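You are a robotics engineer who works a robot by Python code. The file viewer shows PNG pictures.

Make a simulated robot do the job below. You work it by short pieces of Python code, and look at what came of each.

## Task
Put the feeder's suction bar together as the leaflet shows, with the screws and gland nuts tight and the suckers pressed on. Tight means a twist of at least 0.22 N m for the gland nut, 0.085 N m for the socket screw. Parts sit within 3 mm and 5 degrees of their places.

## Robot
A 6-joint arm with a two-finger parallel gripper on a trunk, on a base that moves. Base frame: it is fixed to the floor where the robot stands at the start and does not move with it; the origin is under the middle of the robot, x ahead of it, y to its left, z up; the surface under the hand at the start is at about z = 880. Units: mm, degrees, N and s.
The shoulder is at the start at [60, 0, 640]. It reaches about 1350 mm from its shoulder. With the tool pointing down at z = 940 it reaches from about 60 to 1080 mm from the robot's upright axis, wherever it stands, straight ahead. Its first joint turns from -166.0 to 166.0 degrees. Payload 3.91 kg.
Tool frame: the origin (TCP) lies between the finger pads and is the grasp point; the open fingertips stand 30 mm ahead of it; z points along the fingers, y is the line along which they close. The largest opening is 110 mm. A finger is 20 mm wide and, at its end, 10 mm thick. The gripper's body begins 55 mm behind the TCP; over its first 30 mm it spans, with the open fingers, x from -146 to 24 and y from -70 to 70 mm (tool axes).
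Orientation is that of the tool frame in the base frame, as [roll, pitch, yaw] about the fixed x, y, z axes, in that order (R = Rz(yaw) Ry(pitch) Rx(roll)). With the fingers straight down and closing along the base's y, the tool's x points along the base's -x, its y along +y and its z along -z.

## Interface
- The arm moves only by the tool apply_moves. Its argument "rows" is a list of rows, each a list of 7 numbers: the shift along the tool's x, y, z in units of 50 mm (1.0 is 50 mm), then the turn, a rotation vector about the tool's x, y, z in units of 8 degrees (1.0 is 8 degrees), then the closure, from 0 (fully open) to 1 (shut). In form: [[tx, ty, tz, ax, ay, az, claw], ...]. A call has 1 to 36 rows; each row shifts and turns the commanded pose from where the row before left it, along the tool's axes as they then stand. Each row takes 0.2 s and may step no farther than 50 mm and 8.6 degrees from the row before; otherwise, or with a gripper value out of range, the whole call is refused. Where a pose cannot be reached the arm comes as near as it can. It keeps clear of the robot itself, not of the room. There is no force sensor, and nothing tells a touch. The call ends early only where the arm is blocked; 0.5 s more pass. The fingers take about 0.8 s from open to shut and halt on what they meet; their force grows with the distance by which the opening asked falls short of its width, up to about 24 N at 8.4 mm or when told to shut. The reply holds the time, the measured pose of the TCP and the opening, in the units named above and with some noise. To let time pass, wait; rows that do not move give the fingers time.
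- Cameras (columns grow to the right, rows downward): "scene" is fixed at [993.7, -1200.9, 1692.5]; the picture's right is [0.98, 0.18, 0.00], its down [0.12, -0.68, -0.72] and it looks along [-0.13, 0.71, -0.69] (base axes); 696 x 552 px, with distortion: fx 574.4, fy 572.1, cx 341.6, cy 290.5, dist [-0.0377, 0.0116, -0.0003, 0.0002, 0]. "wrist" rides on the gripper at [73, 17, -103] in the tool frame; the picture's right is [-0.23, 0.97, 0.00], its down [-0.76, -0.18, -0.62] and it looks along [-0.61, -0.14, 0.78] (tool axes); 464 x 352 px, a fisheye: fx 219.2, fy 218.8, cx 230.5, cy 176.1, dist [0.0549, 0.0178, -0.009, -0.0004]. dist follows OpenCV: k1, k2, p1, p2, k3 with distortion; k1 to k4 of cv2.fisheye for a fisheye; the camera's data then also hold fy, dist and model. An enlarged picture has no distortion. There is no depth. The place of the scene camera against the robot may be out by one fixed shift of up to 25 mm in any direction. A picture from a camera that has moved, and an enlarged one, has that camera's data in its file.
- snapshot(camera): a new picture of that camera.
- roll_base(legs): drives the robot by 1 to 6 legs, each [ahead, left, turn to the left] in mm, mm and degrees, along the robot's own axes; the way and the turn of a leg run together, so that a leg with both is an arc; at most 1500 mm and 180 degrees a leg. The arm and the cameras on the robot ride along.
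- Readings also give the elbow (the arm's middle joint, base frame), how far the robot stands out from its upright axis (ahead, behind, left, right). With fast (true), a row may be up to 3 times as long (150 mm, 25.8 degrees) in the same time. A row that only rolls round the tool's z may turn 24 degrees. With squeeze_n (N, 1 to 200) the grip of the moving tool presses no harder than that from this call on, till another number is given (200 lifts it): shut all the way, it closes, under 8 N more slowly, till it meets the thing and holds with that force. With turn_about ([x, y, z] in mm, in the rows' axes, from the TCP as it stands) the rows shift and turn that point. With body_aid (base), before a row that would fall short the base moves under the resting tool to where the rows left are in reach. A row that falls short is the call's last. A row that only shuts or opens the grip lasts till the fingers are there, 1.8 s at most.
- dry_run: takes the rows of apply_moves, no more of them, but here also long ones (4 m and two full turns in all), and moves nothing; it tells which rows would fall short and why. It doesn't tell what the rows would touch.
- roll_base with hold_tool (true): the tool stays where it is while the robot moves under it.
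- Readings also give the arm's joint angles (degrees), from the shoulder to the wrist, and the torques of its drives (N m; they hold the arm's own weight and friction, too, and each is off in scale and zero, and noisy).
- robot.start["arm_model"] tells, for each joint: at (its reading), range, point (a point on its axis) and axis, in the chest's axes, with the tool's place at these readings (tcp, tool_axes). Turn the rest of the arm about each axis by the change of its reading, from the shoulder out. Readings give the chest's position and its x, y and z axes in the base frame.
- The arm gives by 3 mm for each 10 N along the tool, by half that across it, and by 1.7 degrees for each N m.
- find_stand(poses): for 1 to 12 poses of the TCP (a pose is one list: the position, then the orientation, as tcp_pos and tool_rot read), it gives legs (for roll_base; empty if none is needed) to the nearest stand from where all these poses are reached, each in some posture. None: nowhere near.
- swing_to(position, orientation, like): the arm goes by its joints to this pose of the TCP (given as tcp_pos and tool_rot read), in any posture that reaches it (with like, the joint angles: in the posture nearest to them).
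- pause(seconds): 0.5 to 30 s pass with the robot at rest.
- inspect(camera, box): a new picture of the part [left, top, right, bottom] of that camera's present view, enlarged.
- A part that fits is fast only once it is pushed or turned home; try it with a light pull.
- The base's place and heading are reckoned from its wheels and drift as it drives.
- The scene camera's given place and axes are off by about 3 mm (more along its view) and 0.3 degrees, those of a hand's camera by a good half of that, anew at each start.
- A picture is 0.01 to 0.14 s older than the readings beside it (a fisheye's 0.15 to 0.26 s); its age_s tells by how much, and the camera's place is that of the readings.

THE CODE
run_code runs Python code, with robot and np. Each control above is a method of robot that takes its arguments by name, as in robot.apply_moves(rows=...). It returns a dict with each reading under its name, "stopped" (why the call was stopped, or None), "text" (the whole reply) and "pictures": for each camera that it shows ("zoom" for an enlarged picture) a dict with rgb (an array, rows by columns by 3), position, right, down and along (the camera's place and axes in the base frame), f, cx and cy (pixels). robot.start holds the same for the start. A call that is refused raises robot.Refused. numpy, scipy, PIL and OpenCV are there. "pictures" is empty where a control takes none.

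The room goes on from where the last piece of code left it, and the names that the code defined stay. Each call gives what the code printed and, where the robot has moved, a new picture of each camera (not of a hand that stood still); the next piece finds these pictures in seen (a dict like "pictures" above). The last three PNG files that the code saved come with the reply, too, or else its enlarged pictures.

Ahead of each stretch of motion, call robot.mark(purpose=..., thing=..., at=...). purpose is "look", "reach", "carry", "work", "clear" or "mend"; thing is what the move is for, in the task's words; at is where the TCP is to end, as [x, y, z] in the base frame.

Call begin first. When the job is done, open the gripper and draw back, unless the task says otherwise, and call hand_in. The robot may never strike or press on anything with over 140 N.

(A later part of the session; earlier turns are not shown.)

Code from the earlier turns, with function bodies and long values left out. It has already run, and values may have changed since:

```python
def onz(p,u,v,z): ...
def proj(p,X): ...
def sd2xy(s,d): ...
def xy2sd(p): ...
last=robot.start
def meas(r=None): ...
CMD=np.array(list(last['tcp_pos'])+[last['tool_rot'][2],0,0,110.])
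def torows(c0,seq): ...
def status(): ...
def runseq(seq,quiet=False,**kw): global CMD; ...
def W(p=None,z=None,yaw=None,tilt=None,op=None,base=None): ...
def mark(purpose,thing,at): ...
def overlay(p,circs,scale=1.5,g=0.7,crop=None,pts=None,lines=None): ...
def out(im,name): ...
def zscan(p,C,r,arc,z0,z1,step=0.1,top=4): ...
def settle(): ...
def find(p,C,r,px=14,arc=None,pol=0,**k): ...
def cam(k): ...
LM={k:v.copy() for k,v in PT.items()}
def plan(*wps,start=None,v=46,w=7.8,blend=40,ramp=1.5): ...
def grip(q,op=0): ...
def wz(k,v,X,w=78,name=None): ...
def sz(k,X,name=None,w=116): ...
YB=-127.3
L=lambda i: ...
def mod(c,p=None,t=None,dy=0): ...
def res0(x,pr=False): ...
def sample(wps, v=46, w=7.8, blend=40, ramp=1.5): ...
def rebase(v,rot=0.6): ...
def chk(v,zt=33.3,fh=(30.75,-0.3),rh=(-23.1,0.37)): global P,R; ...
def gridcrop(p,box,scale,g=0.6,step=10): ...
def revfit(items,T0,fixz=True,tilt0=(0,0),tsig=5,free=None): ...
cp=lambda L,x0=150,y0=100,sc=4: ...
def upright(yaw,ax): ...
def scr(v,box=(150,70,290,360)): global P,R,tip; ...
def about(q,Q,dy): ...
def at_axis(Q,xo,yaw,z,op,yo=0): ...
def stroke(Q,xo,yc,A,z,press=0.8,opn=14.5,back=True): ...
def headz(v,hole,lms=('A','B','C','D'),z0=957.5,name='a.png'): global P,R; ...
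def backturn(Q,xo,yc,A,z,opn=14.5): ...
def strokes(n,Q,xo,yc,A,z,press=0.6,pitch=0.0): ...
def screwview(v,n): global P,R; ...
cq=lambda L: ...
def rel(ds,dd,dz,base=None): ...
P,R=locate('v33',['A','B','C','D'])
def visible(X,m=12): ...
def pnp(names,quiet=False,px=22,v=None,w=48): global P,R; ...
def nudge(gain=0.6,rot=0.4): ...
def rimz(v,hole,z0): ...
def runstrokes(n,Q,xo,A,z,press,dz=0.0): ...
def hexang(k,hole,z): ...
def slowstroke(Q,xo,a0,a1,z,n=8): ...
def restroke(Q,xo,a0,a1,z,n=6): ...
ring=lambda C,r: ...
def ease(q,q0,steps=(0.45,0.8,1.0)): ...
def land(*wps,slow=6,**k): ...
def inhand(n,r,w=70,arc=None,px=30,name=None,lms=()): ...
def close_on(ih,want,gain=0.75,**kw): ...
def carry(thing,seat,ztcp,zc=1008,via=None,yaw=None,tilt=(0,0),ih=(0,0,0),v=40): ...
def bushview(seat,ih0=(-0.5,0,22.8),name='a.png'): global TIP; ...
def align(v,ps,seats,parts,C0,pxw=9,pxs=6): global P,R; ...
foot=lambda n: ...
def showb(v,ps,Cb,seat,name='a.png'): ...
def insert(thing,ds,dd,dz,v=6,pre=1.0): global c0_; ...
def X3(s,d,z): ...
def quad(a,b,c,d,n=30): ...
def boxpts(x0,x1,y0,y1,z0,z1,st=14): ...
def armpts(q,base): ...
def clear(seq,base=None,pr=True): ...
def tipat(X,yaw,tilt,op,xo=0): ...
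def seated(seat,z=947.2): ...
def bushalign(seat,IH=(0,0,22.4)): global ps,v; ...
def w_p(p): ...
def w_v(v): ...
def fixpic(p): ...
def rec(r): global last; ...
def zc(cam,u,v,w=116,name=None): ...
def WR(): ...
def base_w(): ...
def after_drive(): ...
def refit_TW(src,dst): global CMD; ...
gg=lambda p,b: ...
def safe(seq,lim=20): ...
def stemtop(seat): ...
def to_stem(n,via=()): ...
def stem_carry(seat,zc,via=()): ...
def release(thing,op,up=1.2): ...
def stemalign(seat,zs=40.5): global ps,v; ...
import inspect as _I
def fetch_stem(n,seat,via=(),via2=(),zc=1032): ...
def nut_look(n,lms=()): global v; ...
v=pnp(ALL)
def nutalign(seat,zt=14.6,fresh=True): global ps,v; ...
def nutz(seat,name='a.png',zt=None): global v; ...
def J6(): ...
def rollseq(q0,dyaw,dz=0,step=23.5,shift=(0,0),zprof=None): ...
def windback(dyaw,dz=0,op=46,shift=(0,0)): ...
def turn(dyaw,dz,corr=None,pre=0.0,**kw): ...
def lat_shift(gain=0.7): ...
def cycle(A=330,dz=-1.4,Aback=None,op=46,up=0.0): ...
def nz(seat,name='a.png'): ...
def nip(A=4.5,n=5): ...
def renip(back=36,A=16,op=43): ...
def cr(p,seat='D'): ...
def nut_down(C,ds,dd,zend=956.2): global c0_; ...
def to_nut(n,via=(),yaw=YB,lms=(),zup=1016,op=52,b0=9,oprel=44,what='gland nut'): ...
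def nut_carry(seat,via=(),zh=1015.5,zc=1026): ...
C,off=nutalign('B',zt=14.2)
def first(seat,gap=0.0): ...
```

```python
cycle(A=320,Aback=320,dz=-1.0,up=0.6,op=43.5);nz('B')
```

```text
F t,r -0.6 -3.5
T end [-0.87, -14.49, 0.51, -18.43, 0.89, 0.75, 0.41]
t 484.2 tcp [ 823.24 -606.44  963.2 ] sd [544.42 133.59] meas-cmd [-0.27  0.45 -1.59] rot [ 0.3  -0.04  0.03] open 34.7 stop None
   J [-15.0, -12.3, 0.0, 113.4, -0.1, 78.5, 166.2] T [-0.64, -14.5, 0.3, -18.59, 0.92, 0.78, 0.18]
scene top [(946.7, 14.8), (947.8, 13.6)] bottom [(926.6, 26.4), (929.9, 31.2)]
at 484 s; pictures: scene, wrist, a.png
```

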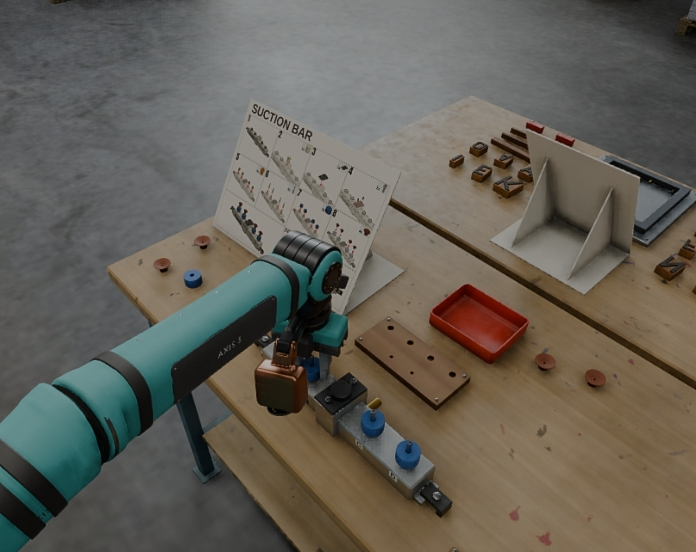

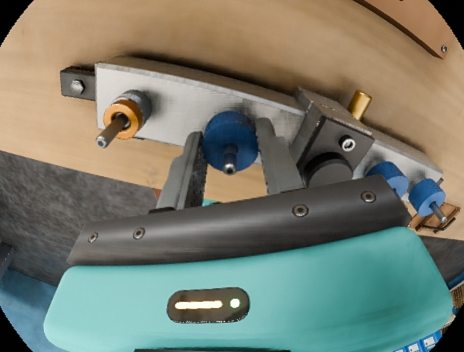

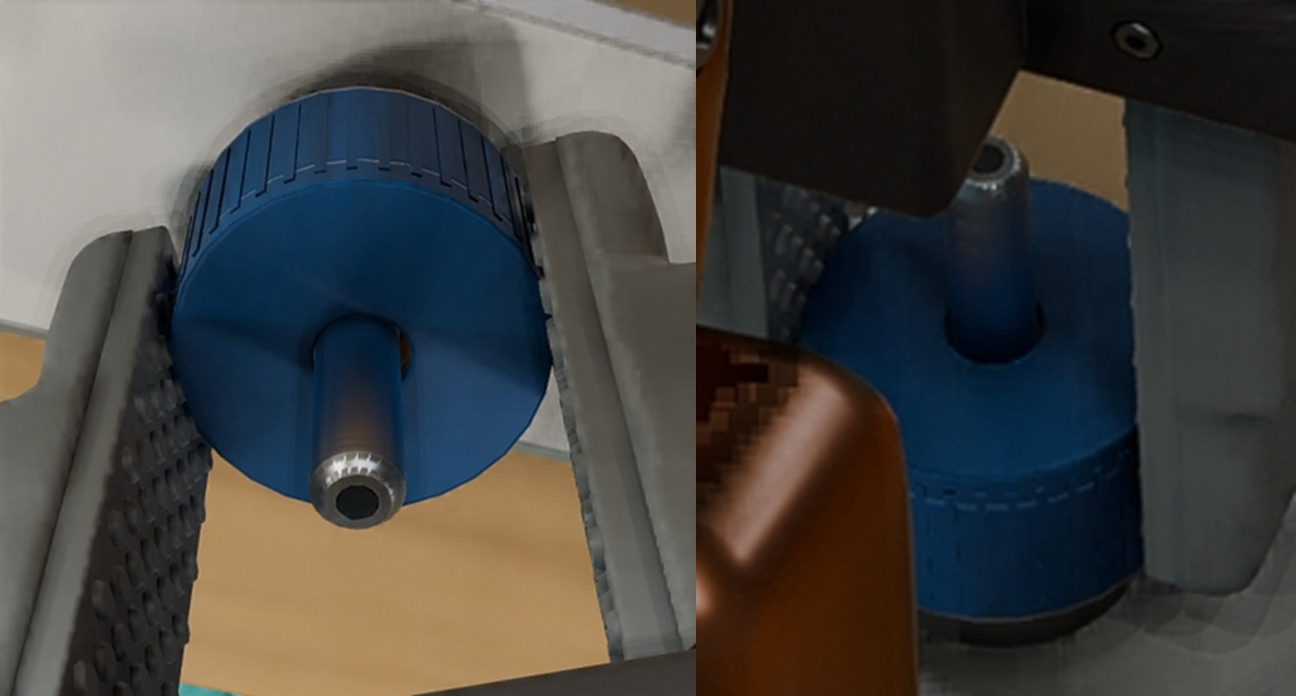

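```python
p=sz('s_nut1',LM['nut1']);f=find(p,LM['nut1'],17.75,14,arc=(-180,180));print(xy2sd(f['C']),xy2sd(LM['nut1']),f['r'],f['inl'])
SK={'k1':(85,90),'k2':(85,200),'k3':(790,480),'k4':(870,510)};ims=[]
for k,(s_,d_) in SK.items():
    p=sz('s_'+k,X3(s_,d_,890));ims.append(gridcrop(p,(148,76,548,476),1.7,step=25))
out(np.vstack([np.hstack(ims[:2]),np.hstack(ims[2:])]),'a.png')
```

```text
[171.81 120.49] [166.37 125.7 ] 18.345015489507592 0.1
at 484 s; pictures: a.png
```

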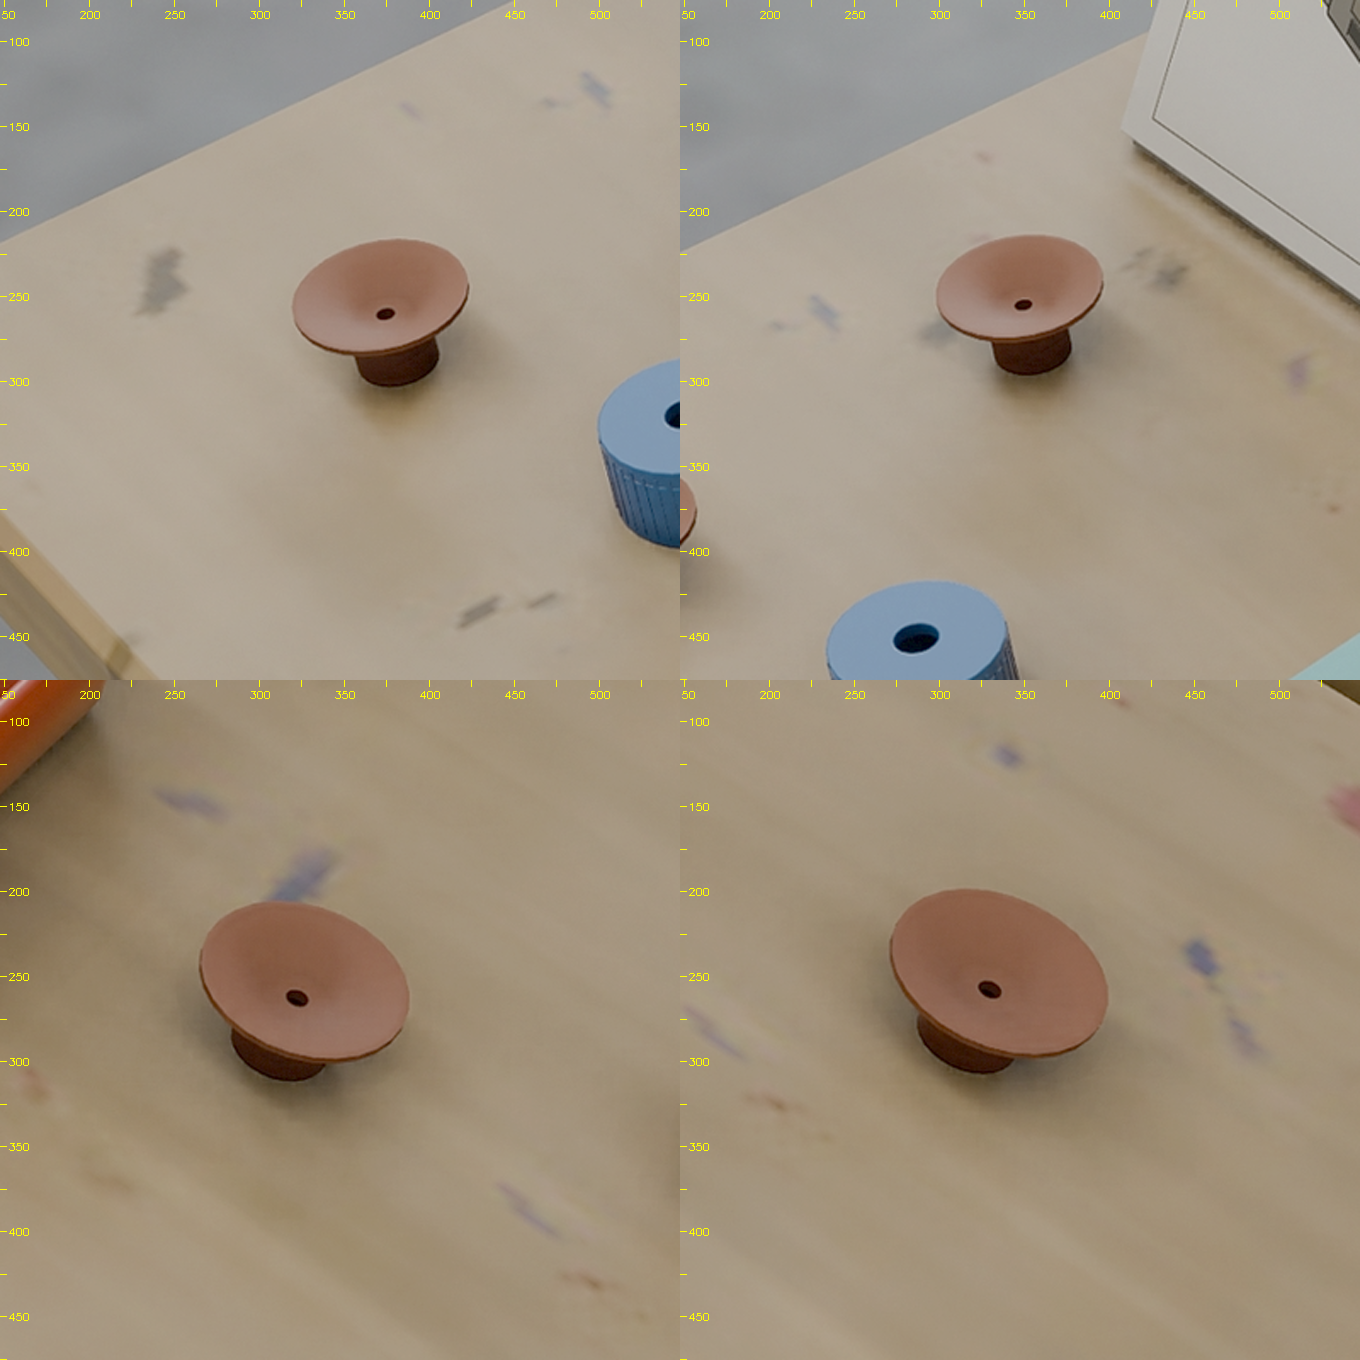

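```python
p=cam('s_nut1');u,w=proj(p,LM['nut1'])[0]
out(overlay(p,[(LM['nut1'],17.75),(LM['nut1']-[0,0,21.1],17.75)],4,crop=(u-110,w-90,u+110,w+110)),'a.png')
```

```text
at 484 s; pictures: a.png
```

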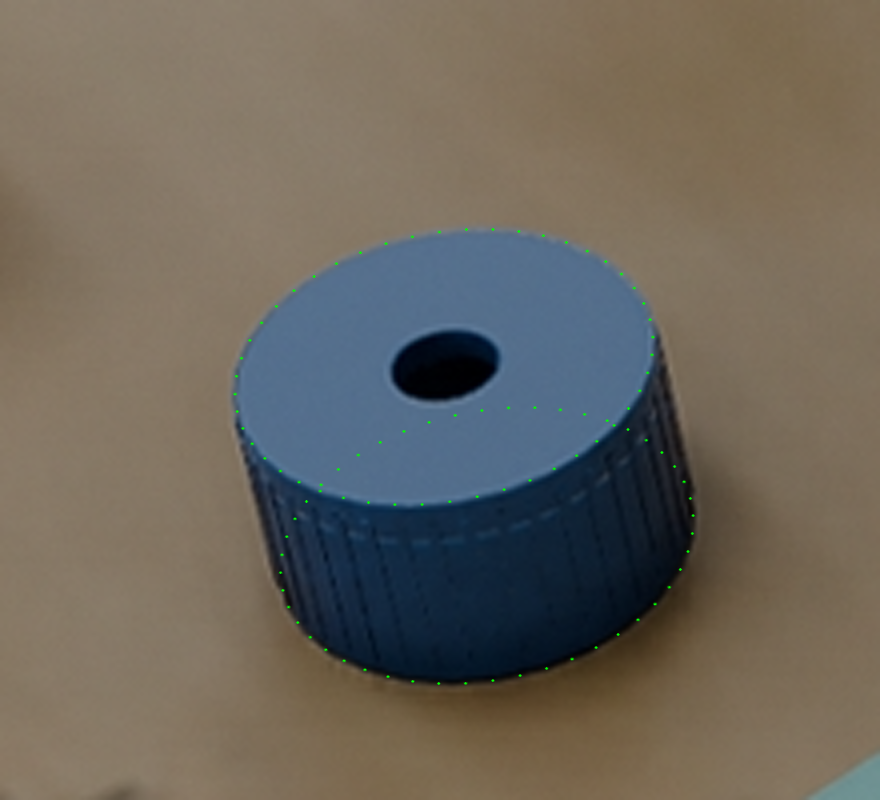

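```python
def resync():
    p,_=meas();Fz=(last['joint torques'][3]+19.5-0.33*(last['joint torques'][5]+0.1)/0.25)/0.54
    q=p.copy();q[:2]-=lat_shift(1.0);q[2]-=Fz/3.3;print('resync',q-CMD[:3]);CMD[:2]+=0.5*(q-CMD[:3])[:2];CMD[2]+=0.8*(q-CMD[:3])[2]
resync()
src=_I.getsource(to_nut).replace('916.5','917.5');exec(src)
ih=to_nut('nut1',via=[sd2xy(400,115)])
```

```text
F t,r 3.5 3.5
resync [-1.67 -0.1  -1.45]
17 rows {('hand', 'leaf'): (38, 16), ('fingers', 'bench'): (8, 16), ('fingers', 'bar'): (13, 0)}
[[544.0, 133.0, 976.0, -272.0, 44.0], [544.0, 133.0, 1009.0, -253.0, 44.0], [524.0, 130.0, 1016.0, -232.0, 44.0], [500.0, 127.0, 1016.0, -211.0, 52.0], [475.0, 124.0, 1016.0, -190.0, 52.0], [450.0, 121.0, 1016.0, -169.0, 52.0], [421.0, 118.0, 1015.0, -149.0, 52.0], [381.0, 117.0, 1012.0, -131.0, 52.0], [340.0, 118.0, 1005.0, -127.0, 52.0], [299.0, 120.0, 998.0, -127.0, 52.0], [258.0, 122.0, 991.0, -127.0, 52.0], [217.0, 123.0, 984.0, -127.0, 52.0], [177.0, 125.0, 974.0, -127.0, 52.0], [166.0, 126.0, 939.0, -127.0, 52.0], [166.0, 126.0, 926.0, -127.0, 52.0], [166.0, 126.0, 920.0, -127.0, 52.0], [166.0, 126.0, 918.0, -127.0, 52.0]]
t 489.2 tcp [ 519.24 -380.    918.7 ] sd [165.39 128.17] meas-cmd [0.73 2.56 1.2 ] rot [ 0.22 -0.04 -0.07] open 51.9 stop None
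   J [-48.2, 7.8, 0.0, 97.0, -0.2, 74.9, 48.3] T [1.28, -33.29, 0.11, -19.82, -0.05, -0.3, -0.02]
u159 [] P [ 519.53 -380.08  918.94] err s,d,z [-0.7   2.58  1.44] rot [ 0.2  -0.09 -0.04] res 0.00
rim [0.65 0.25 0.  ] 17.973244353962777 0.6666666666666666 [ 2.05 -1.07 17.34] hole 4.5471777722052495 0.95 [ 1.92 -1.1  17.34]
at 489 s; pictures: scene, wrist, c.png
```

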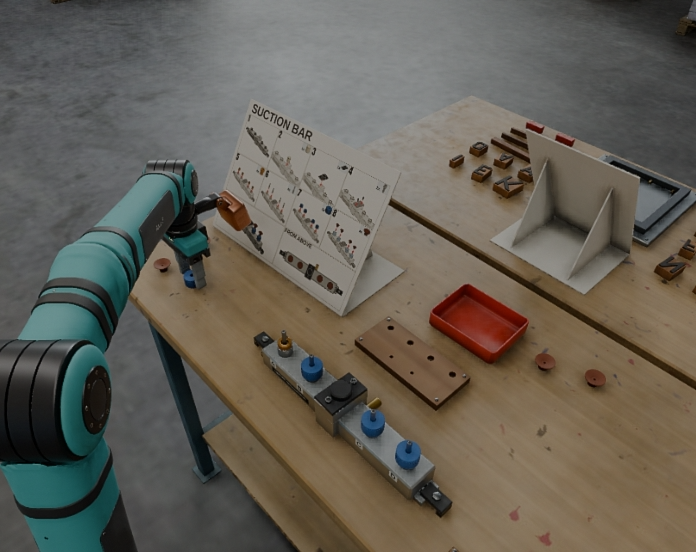

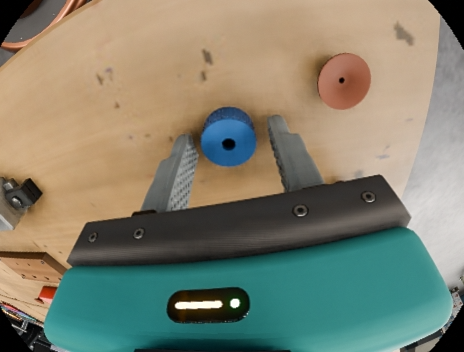

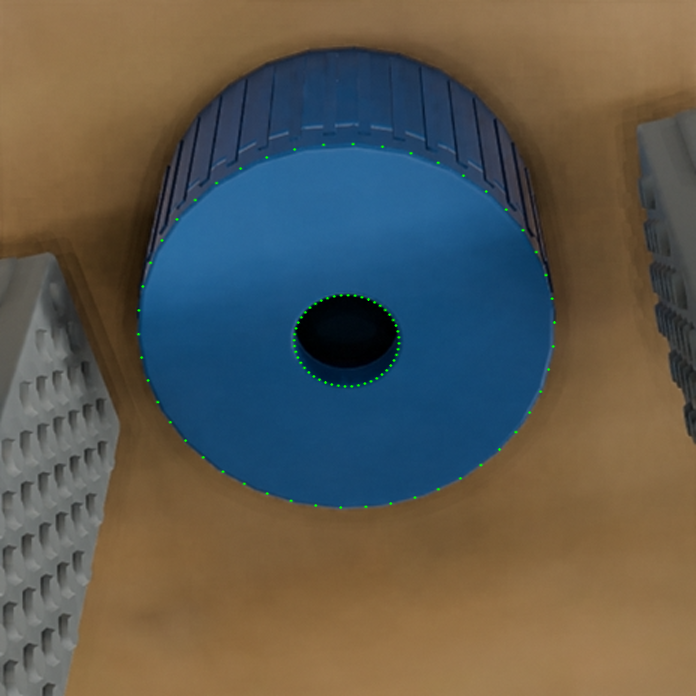

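```python
vk1=v;wz('w_k1',v,X3(85,90,895),90)
nudge(0.8);mark('reach','gland nut',CMD)
close_on([2.3,-1.0,16.7],[0.5,0,14.4],0.85);assert 31<last['opening']<37
nut_carry('A',via=[sd2xy(370,125)],zc=1025)
C,off=nutalign('A',zt=14.4)
out(overlay(cam('w_k1'),[],1.5),'b.png')
```

```text
gripped 35.3
13 rows {('hand', 'leaf'): (44, 0), ('fingers', 'bench'): (20, 0), ('fingers', 'bar'): (40, 12)}
t 494.2 tcp [ 766.65 -565.75 1015.5 ] sd [474.75 131.42] meas-cmd [ 1.64 -2.82  0.  ] rot [ 0.08 -0.06 -0.07] open 35.3 stop None
   J [-23.1, -10.5, 0.0, 106.4, -0.1, 83.9, 23.2] T [1.66, -14.86, 0.21, -19.91, 0.02, -0.42, -0.03]
u160 ['fA', 'fC', 'shF', 'shR'] P [ 764.64 -565.64 1013.99] err s,d,z [ 1.35 -2.39 -1.51] rot [ 0.07 -0.25 -0.05] res 2.88
bush [0.42 0.16] 0.65 [0.04 0.04] 0.87
rim r 17.771822602493852 0.775 [ 1.02 -0.05 14.4 ]
  res [-0.  -0.6 -0.  -0.6 -0.1  0.8 -0.4  0.7  0.3  2.1 -0.4  0.2 -0.3 -0.6 -0.8  1.7  2.8 -0.6 -0.3 -0.2] [('w', 'seat', 0.98), ('w', 0, 0.76), ('w', 0, 0.82), ('s', 0, 0.75), ('w', 21, 0.57), ('s', 21, 0.77)]
  C [ 764.21 -566.46  999.84] in hand [ 1.05 -0.03 14.44] hand err [-0.21 -2.69 -1.22]
off [ 1.52 -3.29] gap 5.335797764635345
at 494 s; pictures: scene, wrist, a.png, b.png
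```

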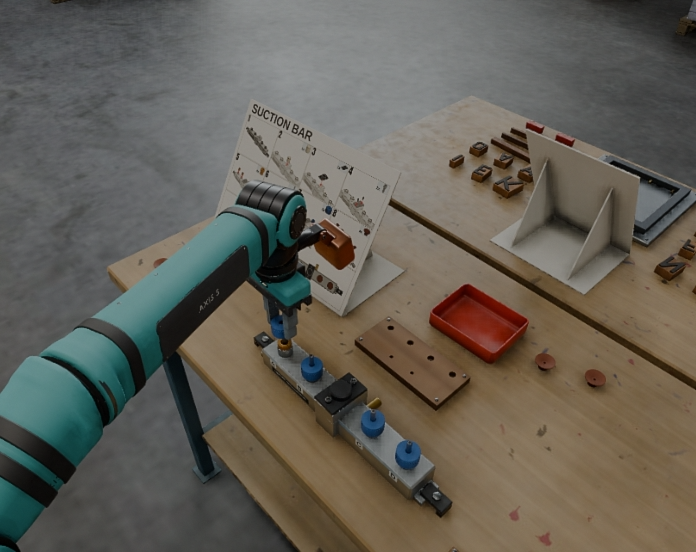

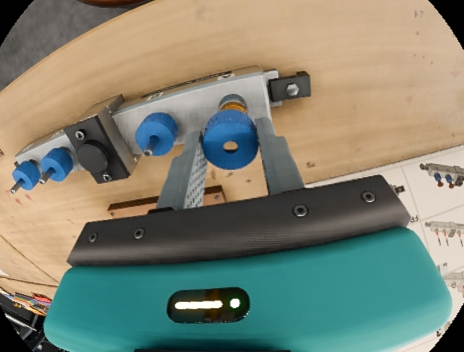

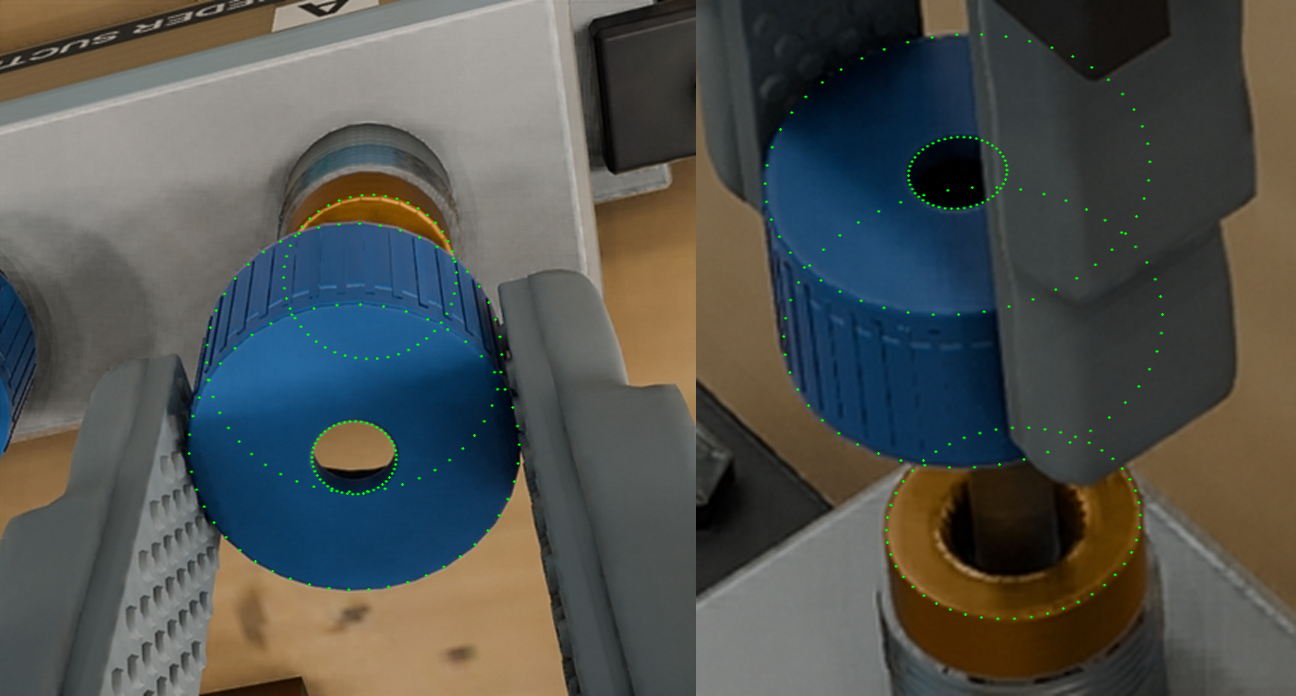

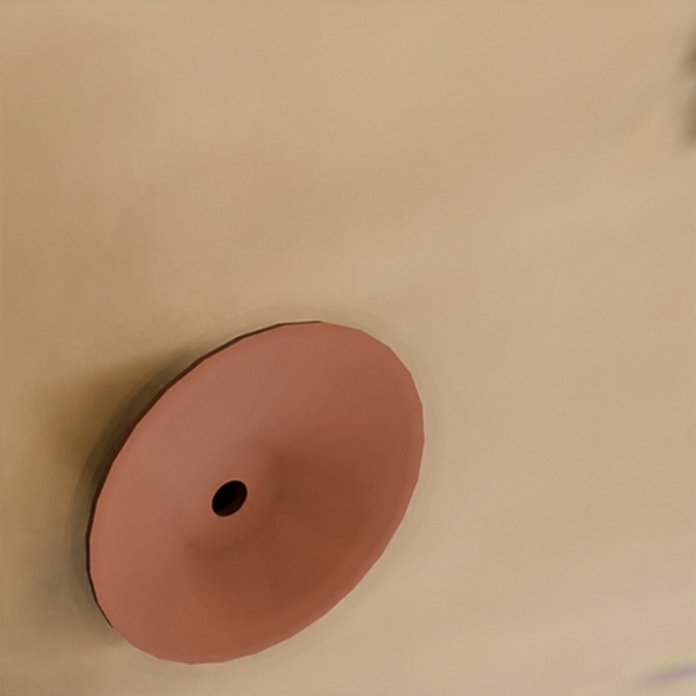

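```python
CMD[:3]=P
nut_down(C,-1.45,3.2);nz('A');lat_shift()
```

```text
t 497.4 tcp [ 766.69 -561.55  970.2 ] sd [472.23 134.78] meas-cmd [ 1.09  0.65 -0.45] rot [ 0.02 -0.14  0.03] open 35.3 stop None
   J [-23.2, -9.9, 0.0, 110.4, -0.2, 79.3, 23.4] T [0.45, -14.88, 0.21, -20.0, 0.44, -0.67, -0.02]
scene top [(951.3, 11.5), (956.2, 21.5)] bottom [(926.3, 18.8), (935.5, 27.3)]
  F t,r 1.5 -2.3
at 497 s; pictures: scene, wrist, a.png
```

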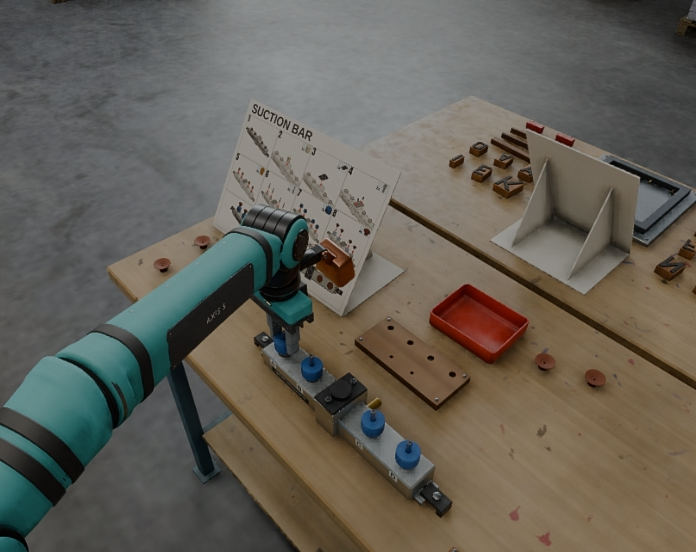

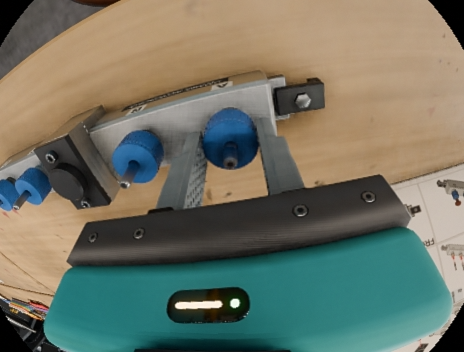

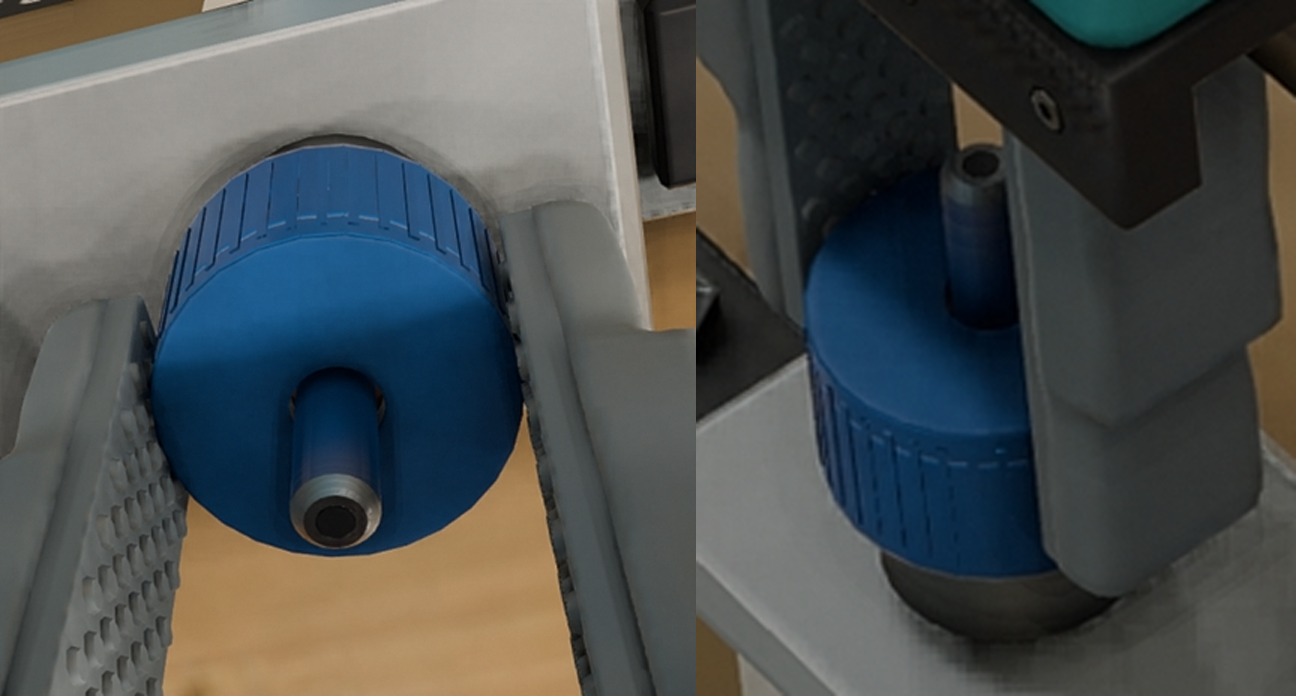

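```python
first('A',0.0)
```

```text
F t,r 1.5 -2.3
22 rows {('fingers', 'bench'): (56, 21), ('fingers', 'bar'): (14, 4)}
T end [-0.44, -11.73, 0.33, -20.04, 0.71, -1.37, 0.01]
t 500.0 tcp [ 766.7  -562.35  969.  ] sd [472.72 134.15] meas-cmd [0.94 0.4  0.35] rot [-0.1  -0.    0.13] open 35.3 stop None
   J [-23.2, -9.8, 0.0, 110.5, 0.0, 79.3, 165.8] T [-0.38, -11.98, 0.4, -19.96, 0.75, -1.4, 0.04]
scene top [(955.7, 6.7), (960.1, 6.2)] bottom [(926.3, 12.4), (934.8, 12.4)]
at 500 s; pictures: scene, wrist, a.png
```

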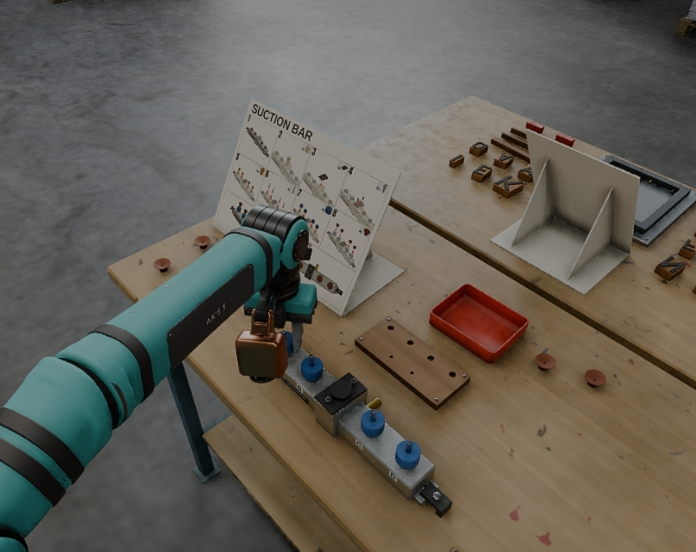

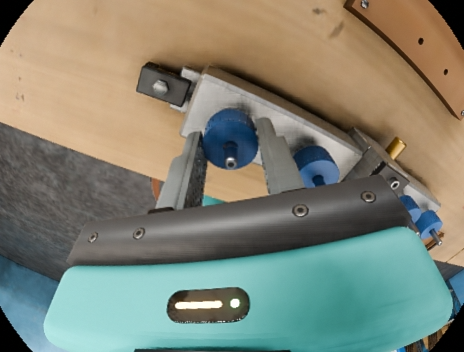

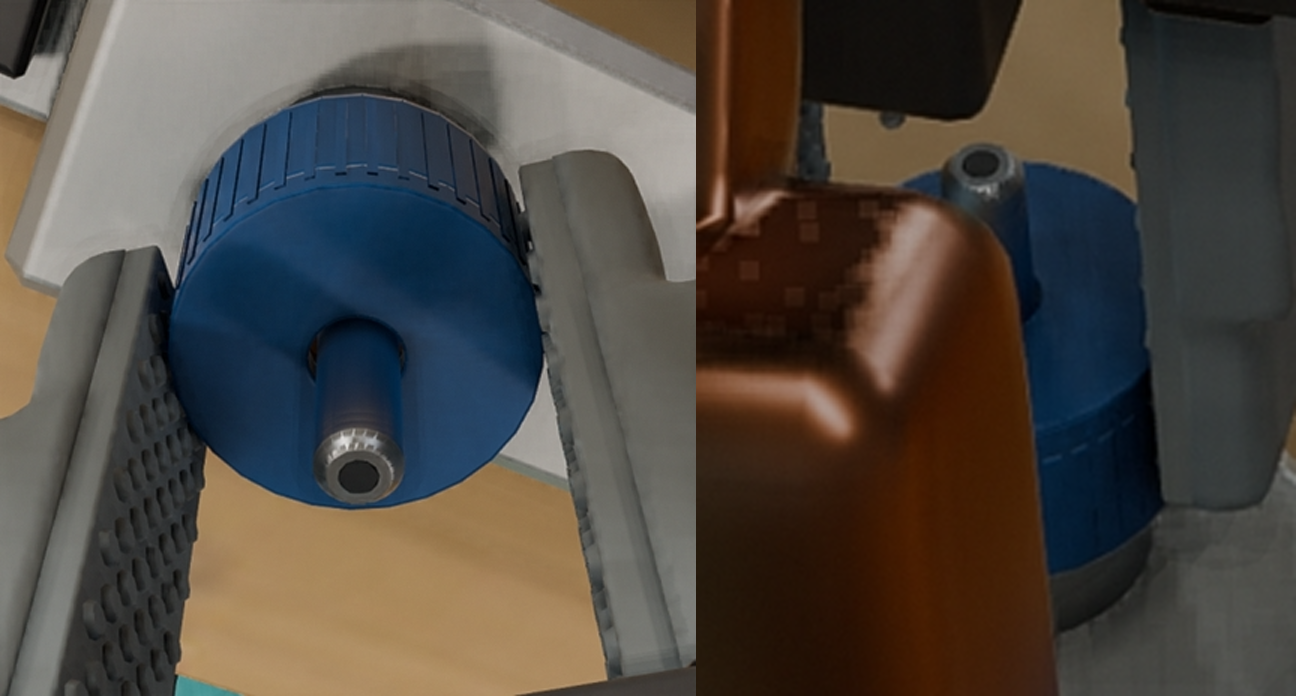

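```python
def nzA():
    nz('A');ps=cam('nz')
    for a in ((10,50),(-50,-10)): print(a,zscan(ps,LM['A'],17.75,a,945,962,top=2),zscan(ps,LM['A'],17.75,a,928,940,top=2))
nzA()
cycle(dz=-1.6,up=0.0,op=44);nzA()
assert abs(last['joint torques'][6])<0.12
cycle(dz=-1.4,op=44);nzA()
```

```text
scene top [(955.7, 6.5), (960.0, 6.0)] bottom [(926.2, 12.4), (934.8, 12.3)]
(10, 50) [(950.7, 13.6), (955.6, 29.6)] [(929.8, 3.8), (934.9, 37.5)]
(-50, -10) [(953.6, 2.2), (960.1, 14.6)] [(934.9, 0.4), (938.9, 0.8)]
  F t,r 2.8 -5.2
T end [3.5, -17.4, 0.18, -17.24, -0.64, 1.3, 0.01]
t 508.2 tcp [ 767.3  -562.24  967.6 ] sd [473.13 134.6 ] meas-cmd [1.28 1.74 0.55] rot [0.3  0.1  0.13] open 35.2 stop None
   J [-23.1, -10.1, 0.0, 110.9, 0.1, 78.7, 165.6] T [3.55, -17.28, 0.31, -17.22, -0.7, 1.3, 0.08]
scene top [(950.4, 5.4), (954.4, 11.5)] bottom [(926.3, 14.3), (933.5, 11.0)]
(10, 50) [(949.2, 13.3), (954.2, 28.1)] [(930.5, 3.6), (933.5, 34.1)]
(-50, -10) [(955.1, 14.6), (957.9, 11.7)] [(928.6, 1.0), (938.1, 1.1)]
  F t,r -3.7 5.6
T end [1.21, -13.92, 0.25, -21.04, -0.09, -0.82, 0.0]
t 516.6 tcp [ 767.3  -562.54  965.1 ] sd [473.32 134.36] meas-cmd [ 1.68  0.08 -0.55] rot [-0.   -0.1  -0.37] open 35.0 stop None
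   J [-23.2, -9.8, 0.0, 111.0, -0.1, 78.7, 166.1] T [1.61, -13.74, 0.42, -20.84, 0.04, -0.85, 0.01]
scene top [(949.1, 6.5), (953.0, 9.3)] bottom [(926.2, 14.6), (932.1, 12.2)]
(10, 50) [(949.1, 12.3), (952.8, 27.6)] [(931.0, 14.8), (932.2, 34.1)]
(-50, -10) [(953.3, 14.2), (958.6, 3.9)] [(928.2, 0.9), (929.3, 0.9)]
at 517 s; pictures: scene, wrist, a.png
```

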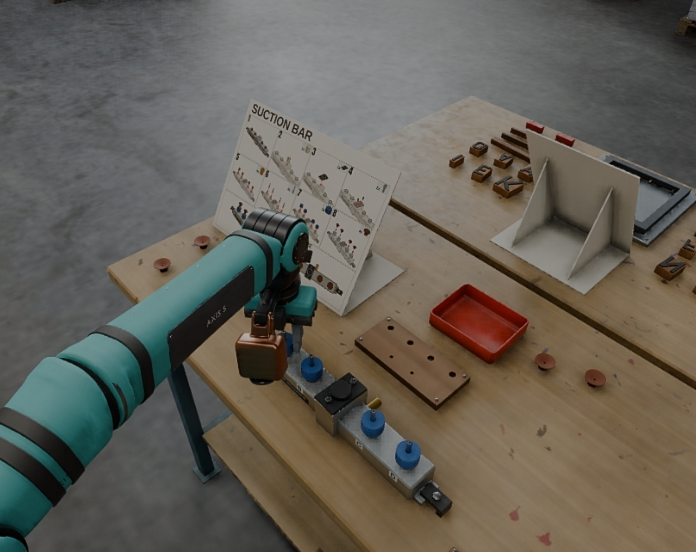

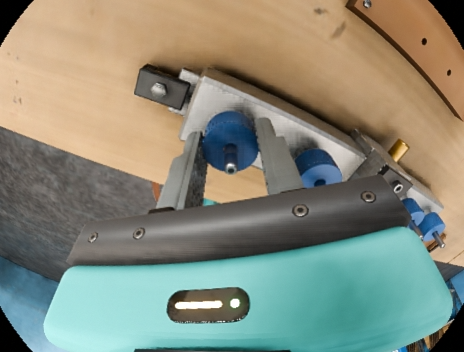

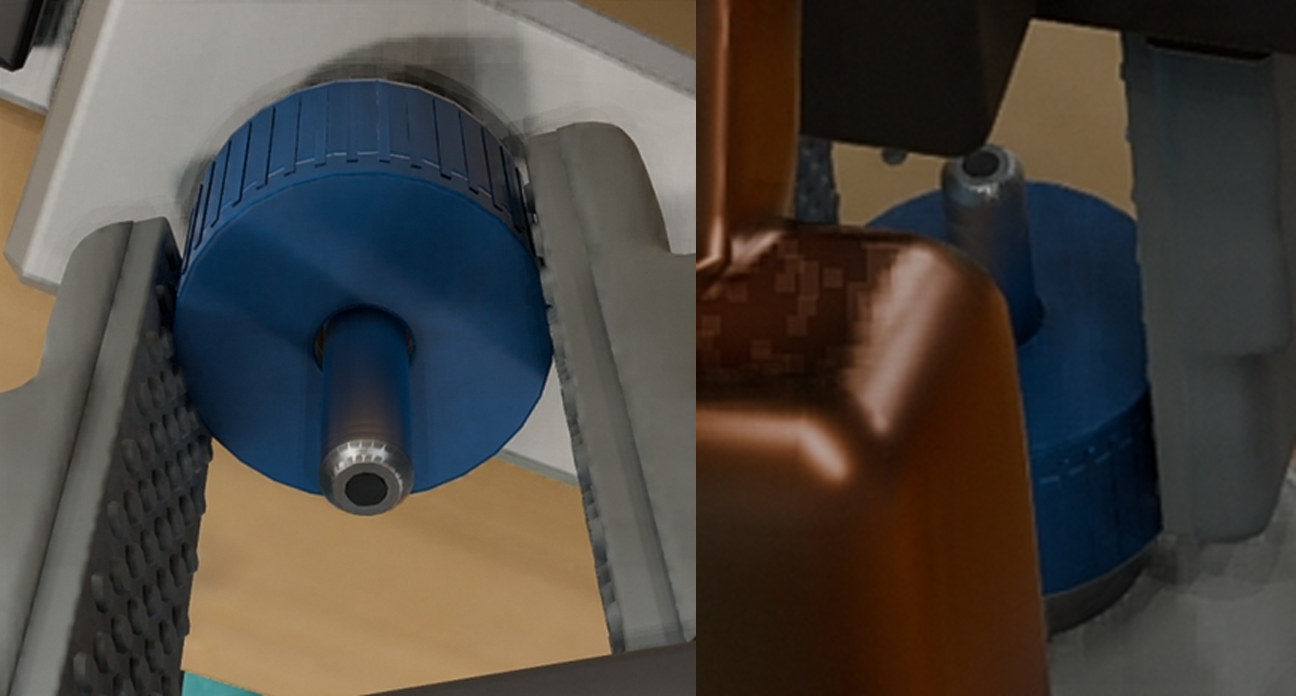

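```python
cycle(A=325,Aback=325,dz=-1.0,up=0.3,op=44);nzA()
```

```text
F t,r -0.4 -3.0
T end [-0.91, -16.67, 0.3, -18.49, 1.12, 0.86, 0.32]
t 525.0 tcp [ 767.3  -562.54  965.  ] sd [473.32 134.36] meas-cmd [1.95 0.66 0.05] rot [ 0.3  -0.2   0.13] open 34.2 stop None
   J [-23.3, -10.0, 0.0, 111.1, -0.2, 78.5, 165.8] T [-1.22, -16.94, 0.45, -18.42, 1.0, 0.59, 0.52]
scene top [(947.9, 5.4), (951.9, 9.3)] bottom [(926.3, 15.3), (931.1, 10.1)]
(10, 50) [(946.7, 13.1), (951.7, 25.9)] [(930.0, 17.7), (931.1, 30.1)]
(-50, -10) [(953.3, 14.7), (955.9, 10.0)] [(938.9, 1.0), (939.8, 1.1)]
at 525 s; pictures: scene, wrist, a.png
```

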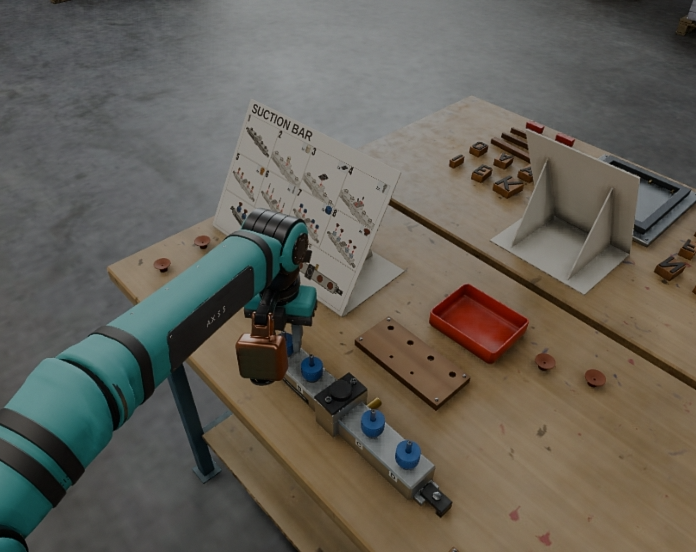

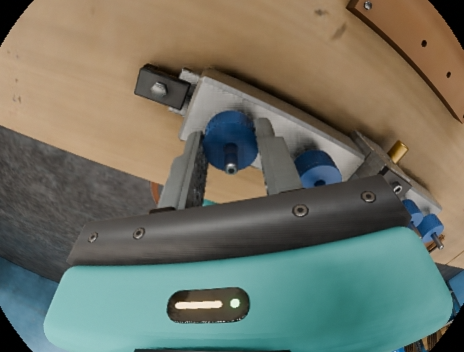

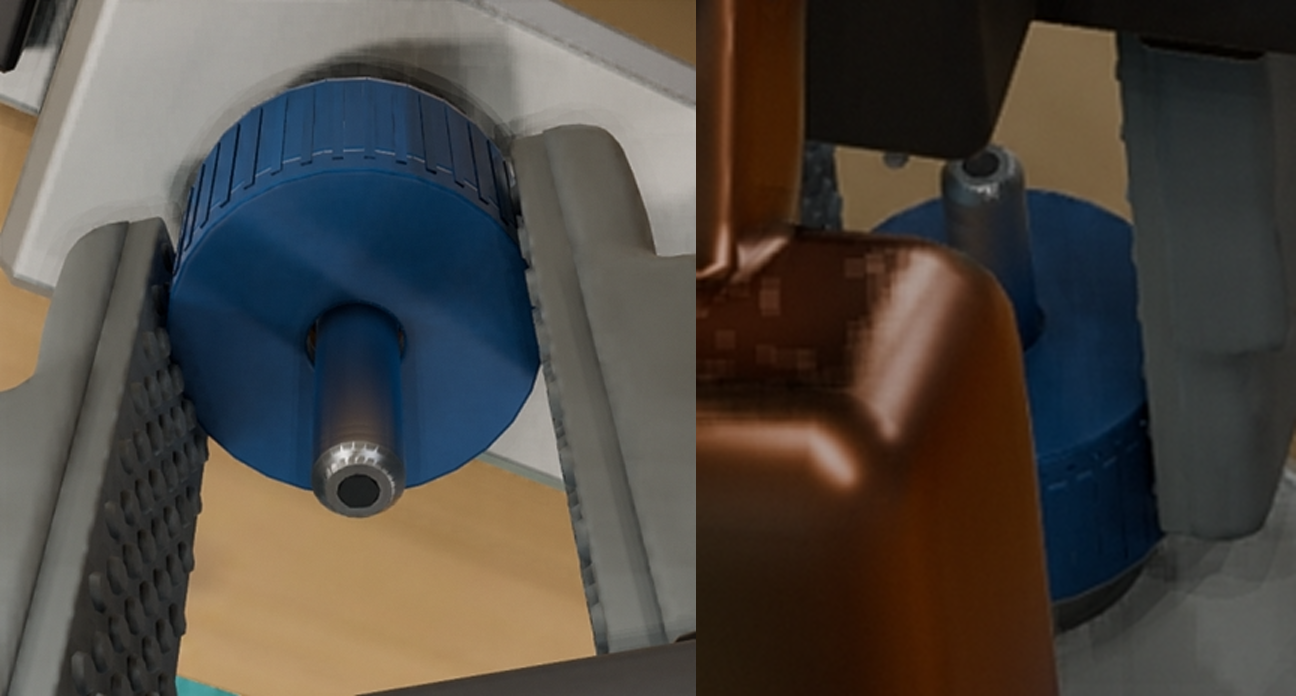

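```python
G={'k1':((371,250),(381,302)),'k2':((347,244),(354,296)),'k3':((326,253),(314,311)),'k4':((335,248),(320,306))}
ims=[]
for k,(uv,uvb) in G.items():
    p=cam('s_'+k);Z=897.0
    for it in range(3):
        C0=onz(p,*uv,Z) if it==0 else onz(p,*fr['uv'],Z)
        fr=find(p,C0,17.5,5,arc=(70,290),rng=4)
        B0=onz(p,*uvb,880.5);dirc=(p['position']-B0)[:2];dirc/=np.linalg.norm(dirc);B0[:2]-=8*dirc
        fn=find(p,B0,8,5,arc=(-75,75))
        # height at which the rim's centre stands over the neck's
        a=onz(p,*fr['uv'],890);b=onz(p,*fr['uv'],900);t=((fn['C']-a)[:2]@dirc)/((b-a)[:2]@dirc);Z=890+10*t
    print(k,'rim',xy2sd(fr['C']),fr['C'][2].round(2),round(fr['r'],2),round(fr['inl'],2),'neck',xy2sd(fn['C']),round(fn['r'],2),round(fn['inl'],2))
    LM[k]=fr['C'].copy()
    u,w=fr['uv'];ims.append(overlay(p,[(fr['C'],fr['r']),(fn['C'],fn['r'])],4.2,g=0.6,crop=(round(u)-80,round(w)-60,round(u)+80,round(w)+80)))
out(np.vstack([np.hstack(ims[:2]),np.hstack(ims[2:])]),'a.png')
pw=cam('w_k1');f=find(pw,LM['k1'],17.5,20,rng=4);print('wrist',xy2sd(f['C']),f['r'],f['inl'])
```

```text
k1 rim [88.41 98.76] 898.96 17.96 0.92 neck [88.41 98.78] 8.27 1.0
k2 rim [ 79.09 204.41] 898.79 18.01 0.93 neck [ 79.12 204.47] 8.32 1.0
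k3 rim [783.91 474.94] 898.9 17.94 0.89 neck [783.88 474.93] 8.42 1.0
k4 rim [864.61 508.35] 898.84 17.98 0.9 neck [864.59 508.34] 8.45 0.8
wrist [88.4  99.57] 17.958633050860435 0.9083333333333333
at 525 s; pictures: a.png
```

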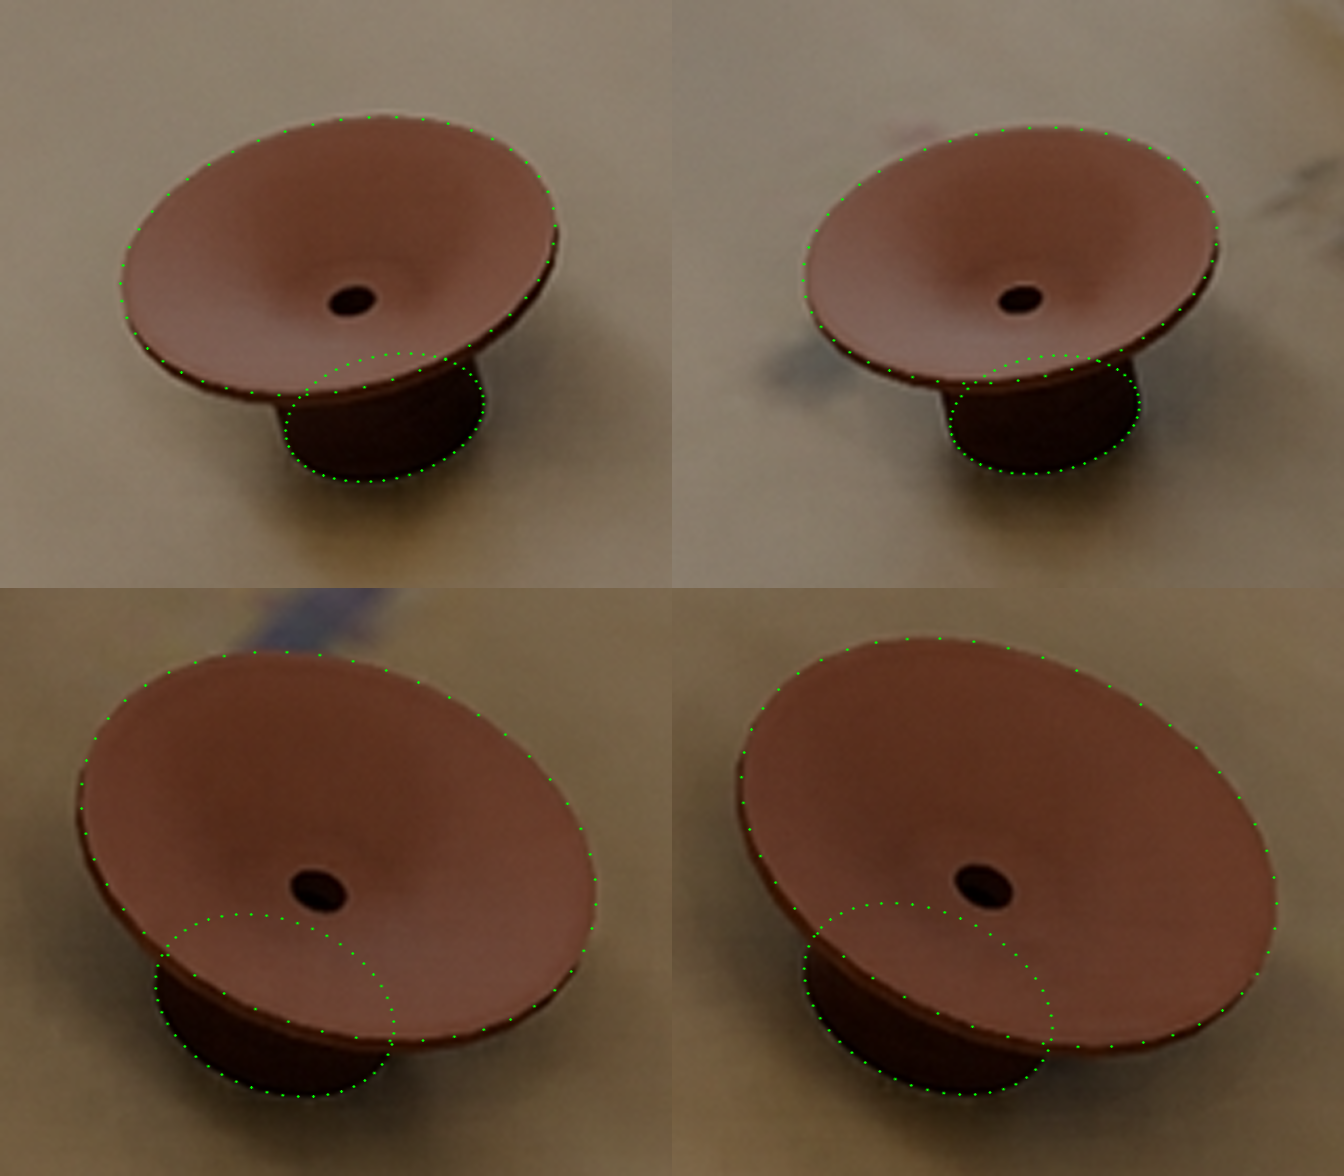

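```python
TOP={s_:974. for s_ in 'ABCD'}
def to_suck(n,via=(),yaw=YB,zup=1016,op=50,b0=9,oprel=44,what='gland nut',zg=920.0,dry=False,zapp=972):
    g_=W(LM[n][:2],zg,yaw,[0,0],op)
    q0=grip(CMD,oprel)[0];y0=CMD[3];dy=yaw-y0;w1=W(z=zup,yaw=y0+np.clip(dy,-20,20),base=q0)
    wv=[W(x[:2],x[2] if len(x)>2 else zup,x[3] if len(x)>3 else yaw,op=op) for x in via]
    wps=[w1,*wv,W(g_[:2],zapp,base=g_),g_];q1=g_.copy();q1[2]+=8
    seq=np.vstack([plan(*wps[:-1],q1,start=q0,blend=[b0]+[50]*len(via)+[25],v=42,w=16),ease(g_,q1,(0.65,1.0))]);safe(seq)
    for q in seq:
        for s_ in 'ABCD':
            dd=np.linalg.norm(q[:2]-LM[s_][:2])
            if 3<dd<68: assert q[2]-30>TOP[s_]+3,(q,s_)
    print(np.c_[[xy2sd(q) for q in seq],seq[:,[2,3,6]]].round(0).tolist())
    if dry: print(robot.dry_run(rows=torows(CMD,seq))['text']);return
    if CMD[6]!=oprel: mark('clear',what,W(z=zup));runseq(q0[None],quiet=True)
    mark('reach','sucker',g_)
    runseq(seq,quiet=True,fast=True);settle();status()
    return suck_look(n)
def suck_look(n):
    global v
    v=pnp([]);wz(v+'b',v,LM[n],90);pw=cam(v+'b')
    f=find(pw,LM[n],17.96,30,rng=4)
    print('rim',f['C']-LM[n],round(f['r'],2),round(f['inl'],2),R.T@(f['C']-P))
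    k=17.96/f['r'];Cr=pw['position']+(f['C']-pw['position'])*k;print('by size',R.T@(Cr-P))
    f2=find(pw,f['C']-[0,0,6],2.0,25,pol=1)
    a=onz(pw,*f2['uv'],890);b=onz(pw,*f2['uv'],900);dirc=(pw['position']-a)[:2];dirc/=np.linalg.norm(dirc);t=((f['C']-a)[:2]@dirc)/((b-a)[:2]@dirc)
    print('hole r',f2['r'],f2['inl'],'depth',f['C'][2]-890-10*t,'side',np.cross(dirc,(a-f['C'])[:2]))
    out(overlay(pw,[(f['C'],f['r']),(f2['C'],f2['r'])],1.5),'c.png')
    return R.T@((f['C']+Cr)/2-P)
resync();print(CMD)
to_suck('k2',via=[sd2xy(260,160)],yaw=YB-95,dry=True)
```

```text
F t,r 4.1 2.8
resync [ 0.51  0.22 -0.04]
[ 765.61 -563.09  964.91 -269.9     0.      0.      0.  ]
16 rows {('hand', 'leaf'): (33, 15), ('fingers', 'leaf'): (23, 15), ('fingers', 'bench'): (10, 15), ('fingers', 'bar'): (21, 0)}
[[472.0, 133.0, 977.0, -265.0, 44.0], [472.0, 133.0, 1011.0, -252.0, 44.0], [435.0, 138.0, 1016.0, -245.0, 44.0], [395.0, 143.0, 1016.0, -240.0, 50.0], [356.0, 148.0, 1016.0, -235.0, 50.0], [317.0, 153.0, 1016.0, -230.0, 50.0], [278.0, 158.0, 1015.0, -225.0, 50.0], [239.0, 166.0, 1010.0, -223.0, 50.0], [201.0, 174.0, 1002.0, -222.0, 50.0], [164.0, 184.0, 993.0, -222.0, 50.0], [127.0, 193.0, 984.0, -222.0, 50.0], [90.0, 202.0, 972.0, -222.0, 50.0], [79.0, 204.0, 940.0, -222.0, 50.0], [79.0, 204.0, 928.0, -222.0, 50.0], [79.0, 204.0, 923.0, -222.0, 50.0], [79.0, 204.0, 920.0, -222.0, 50.0]]
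every row is in reach
at 525 s; pictures: scene, wrist
```

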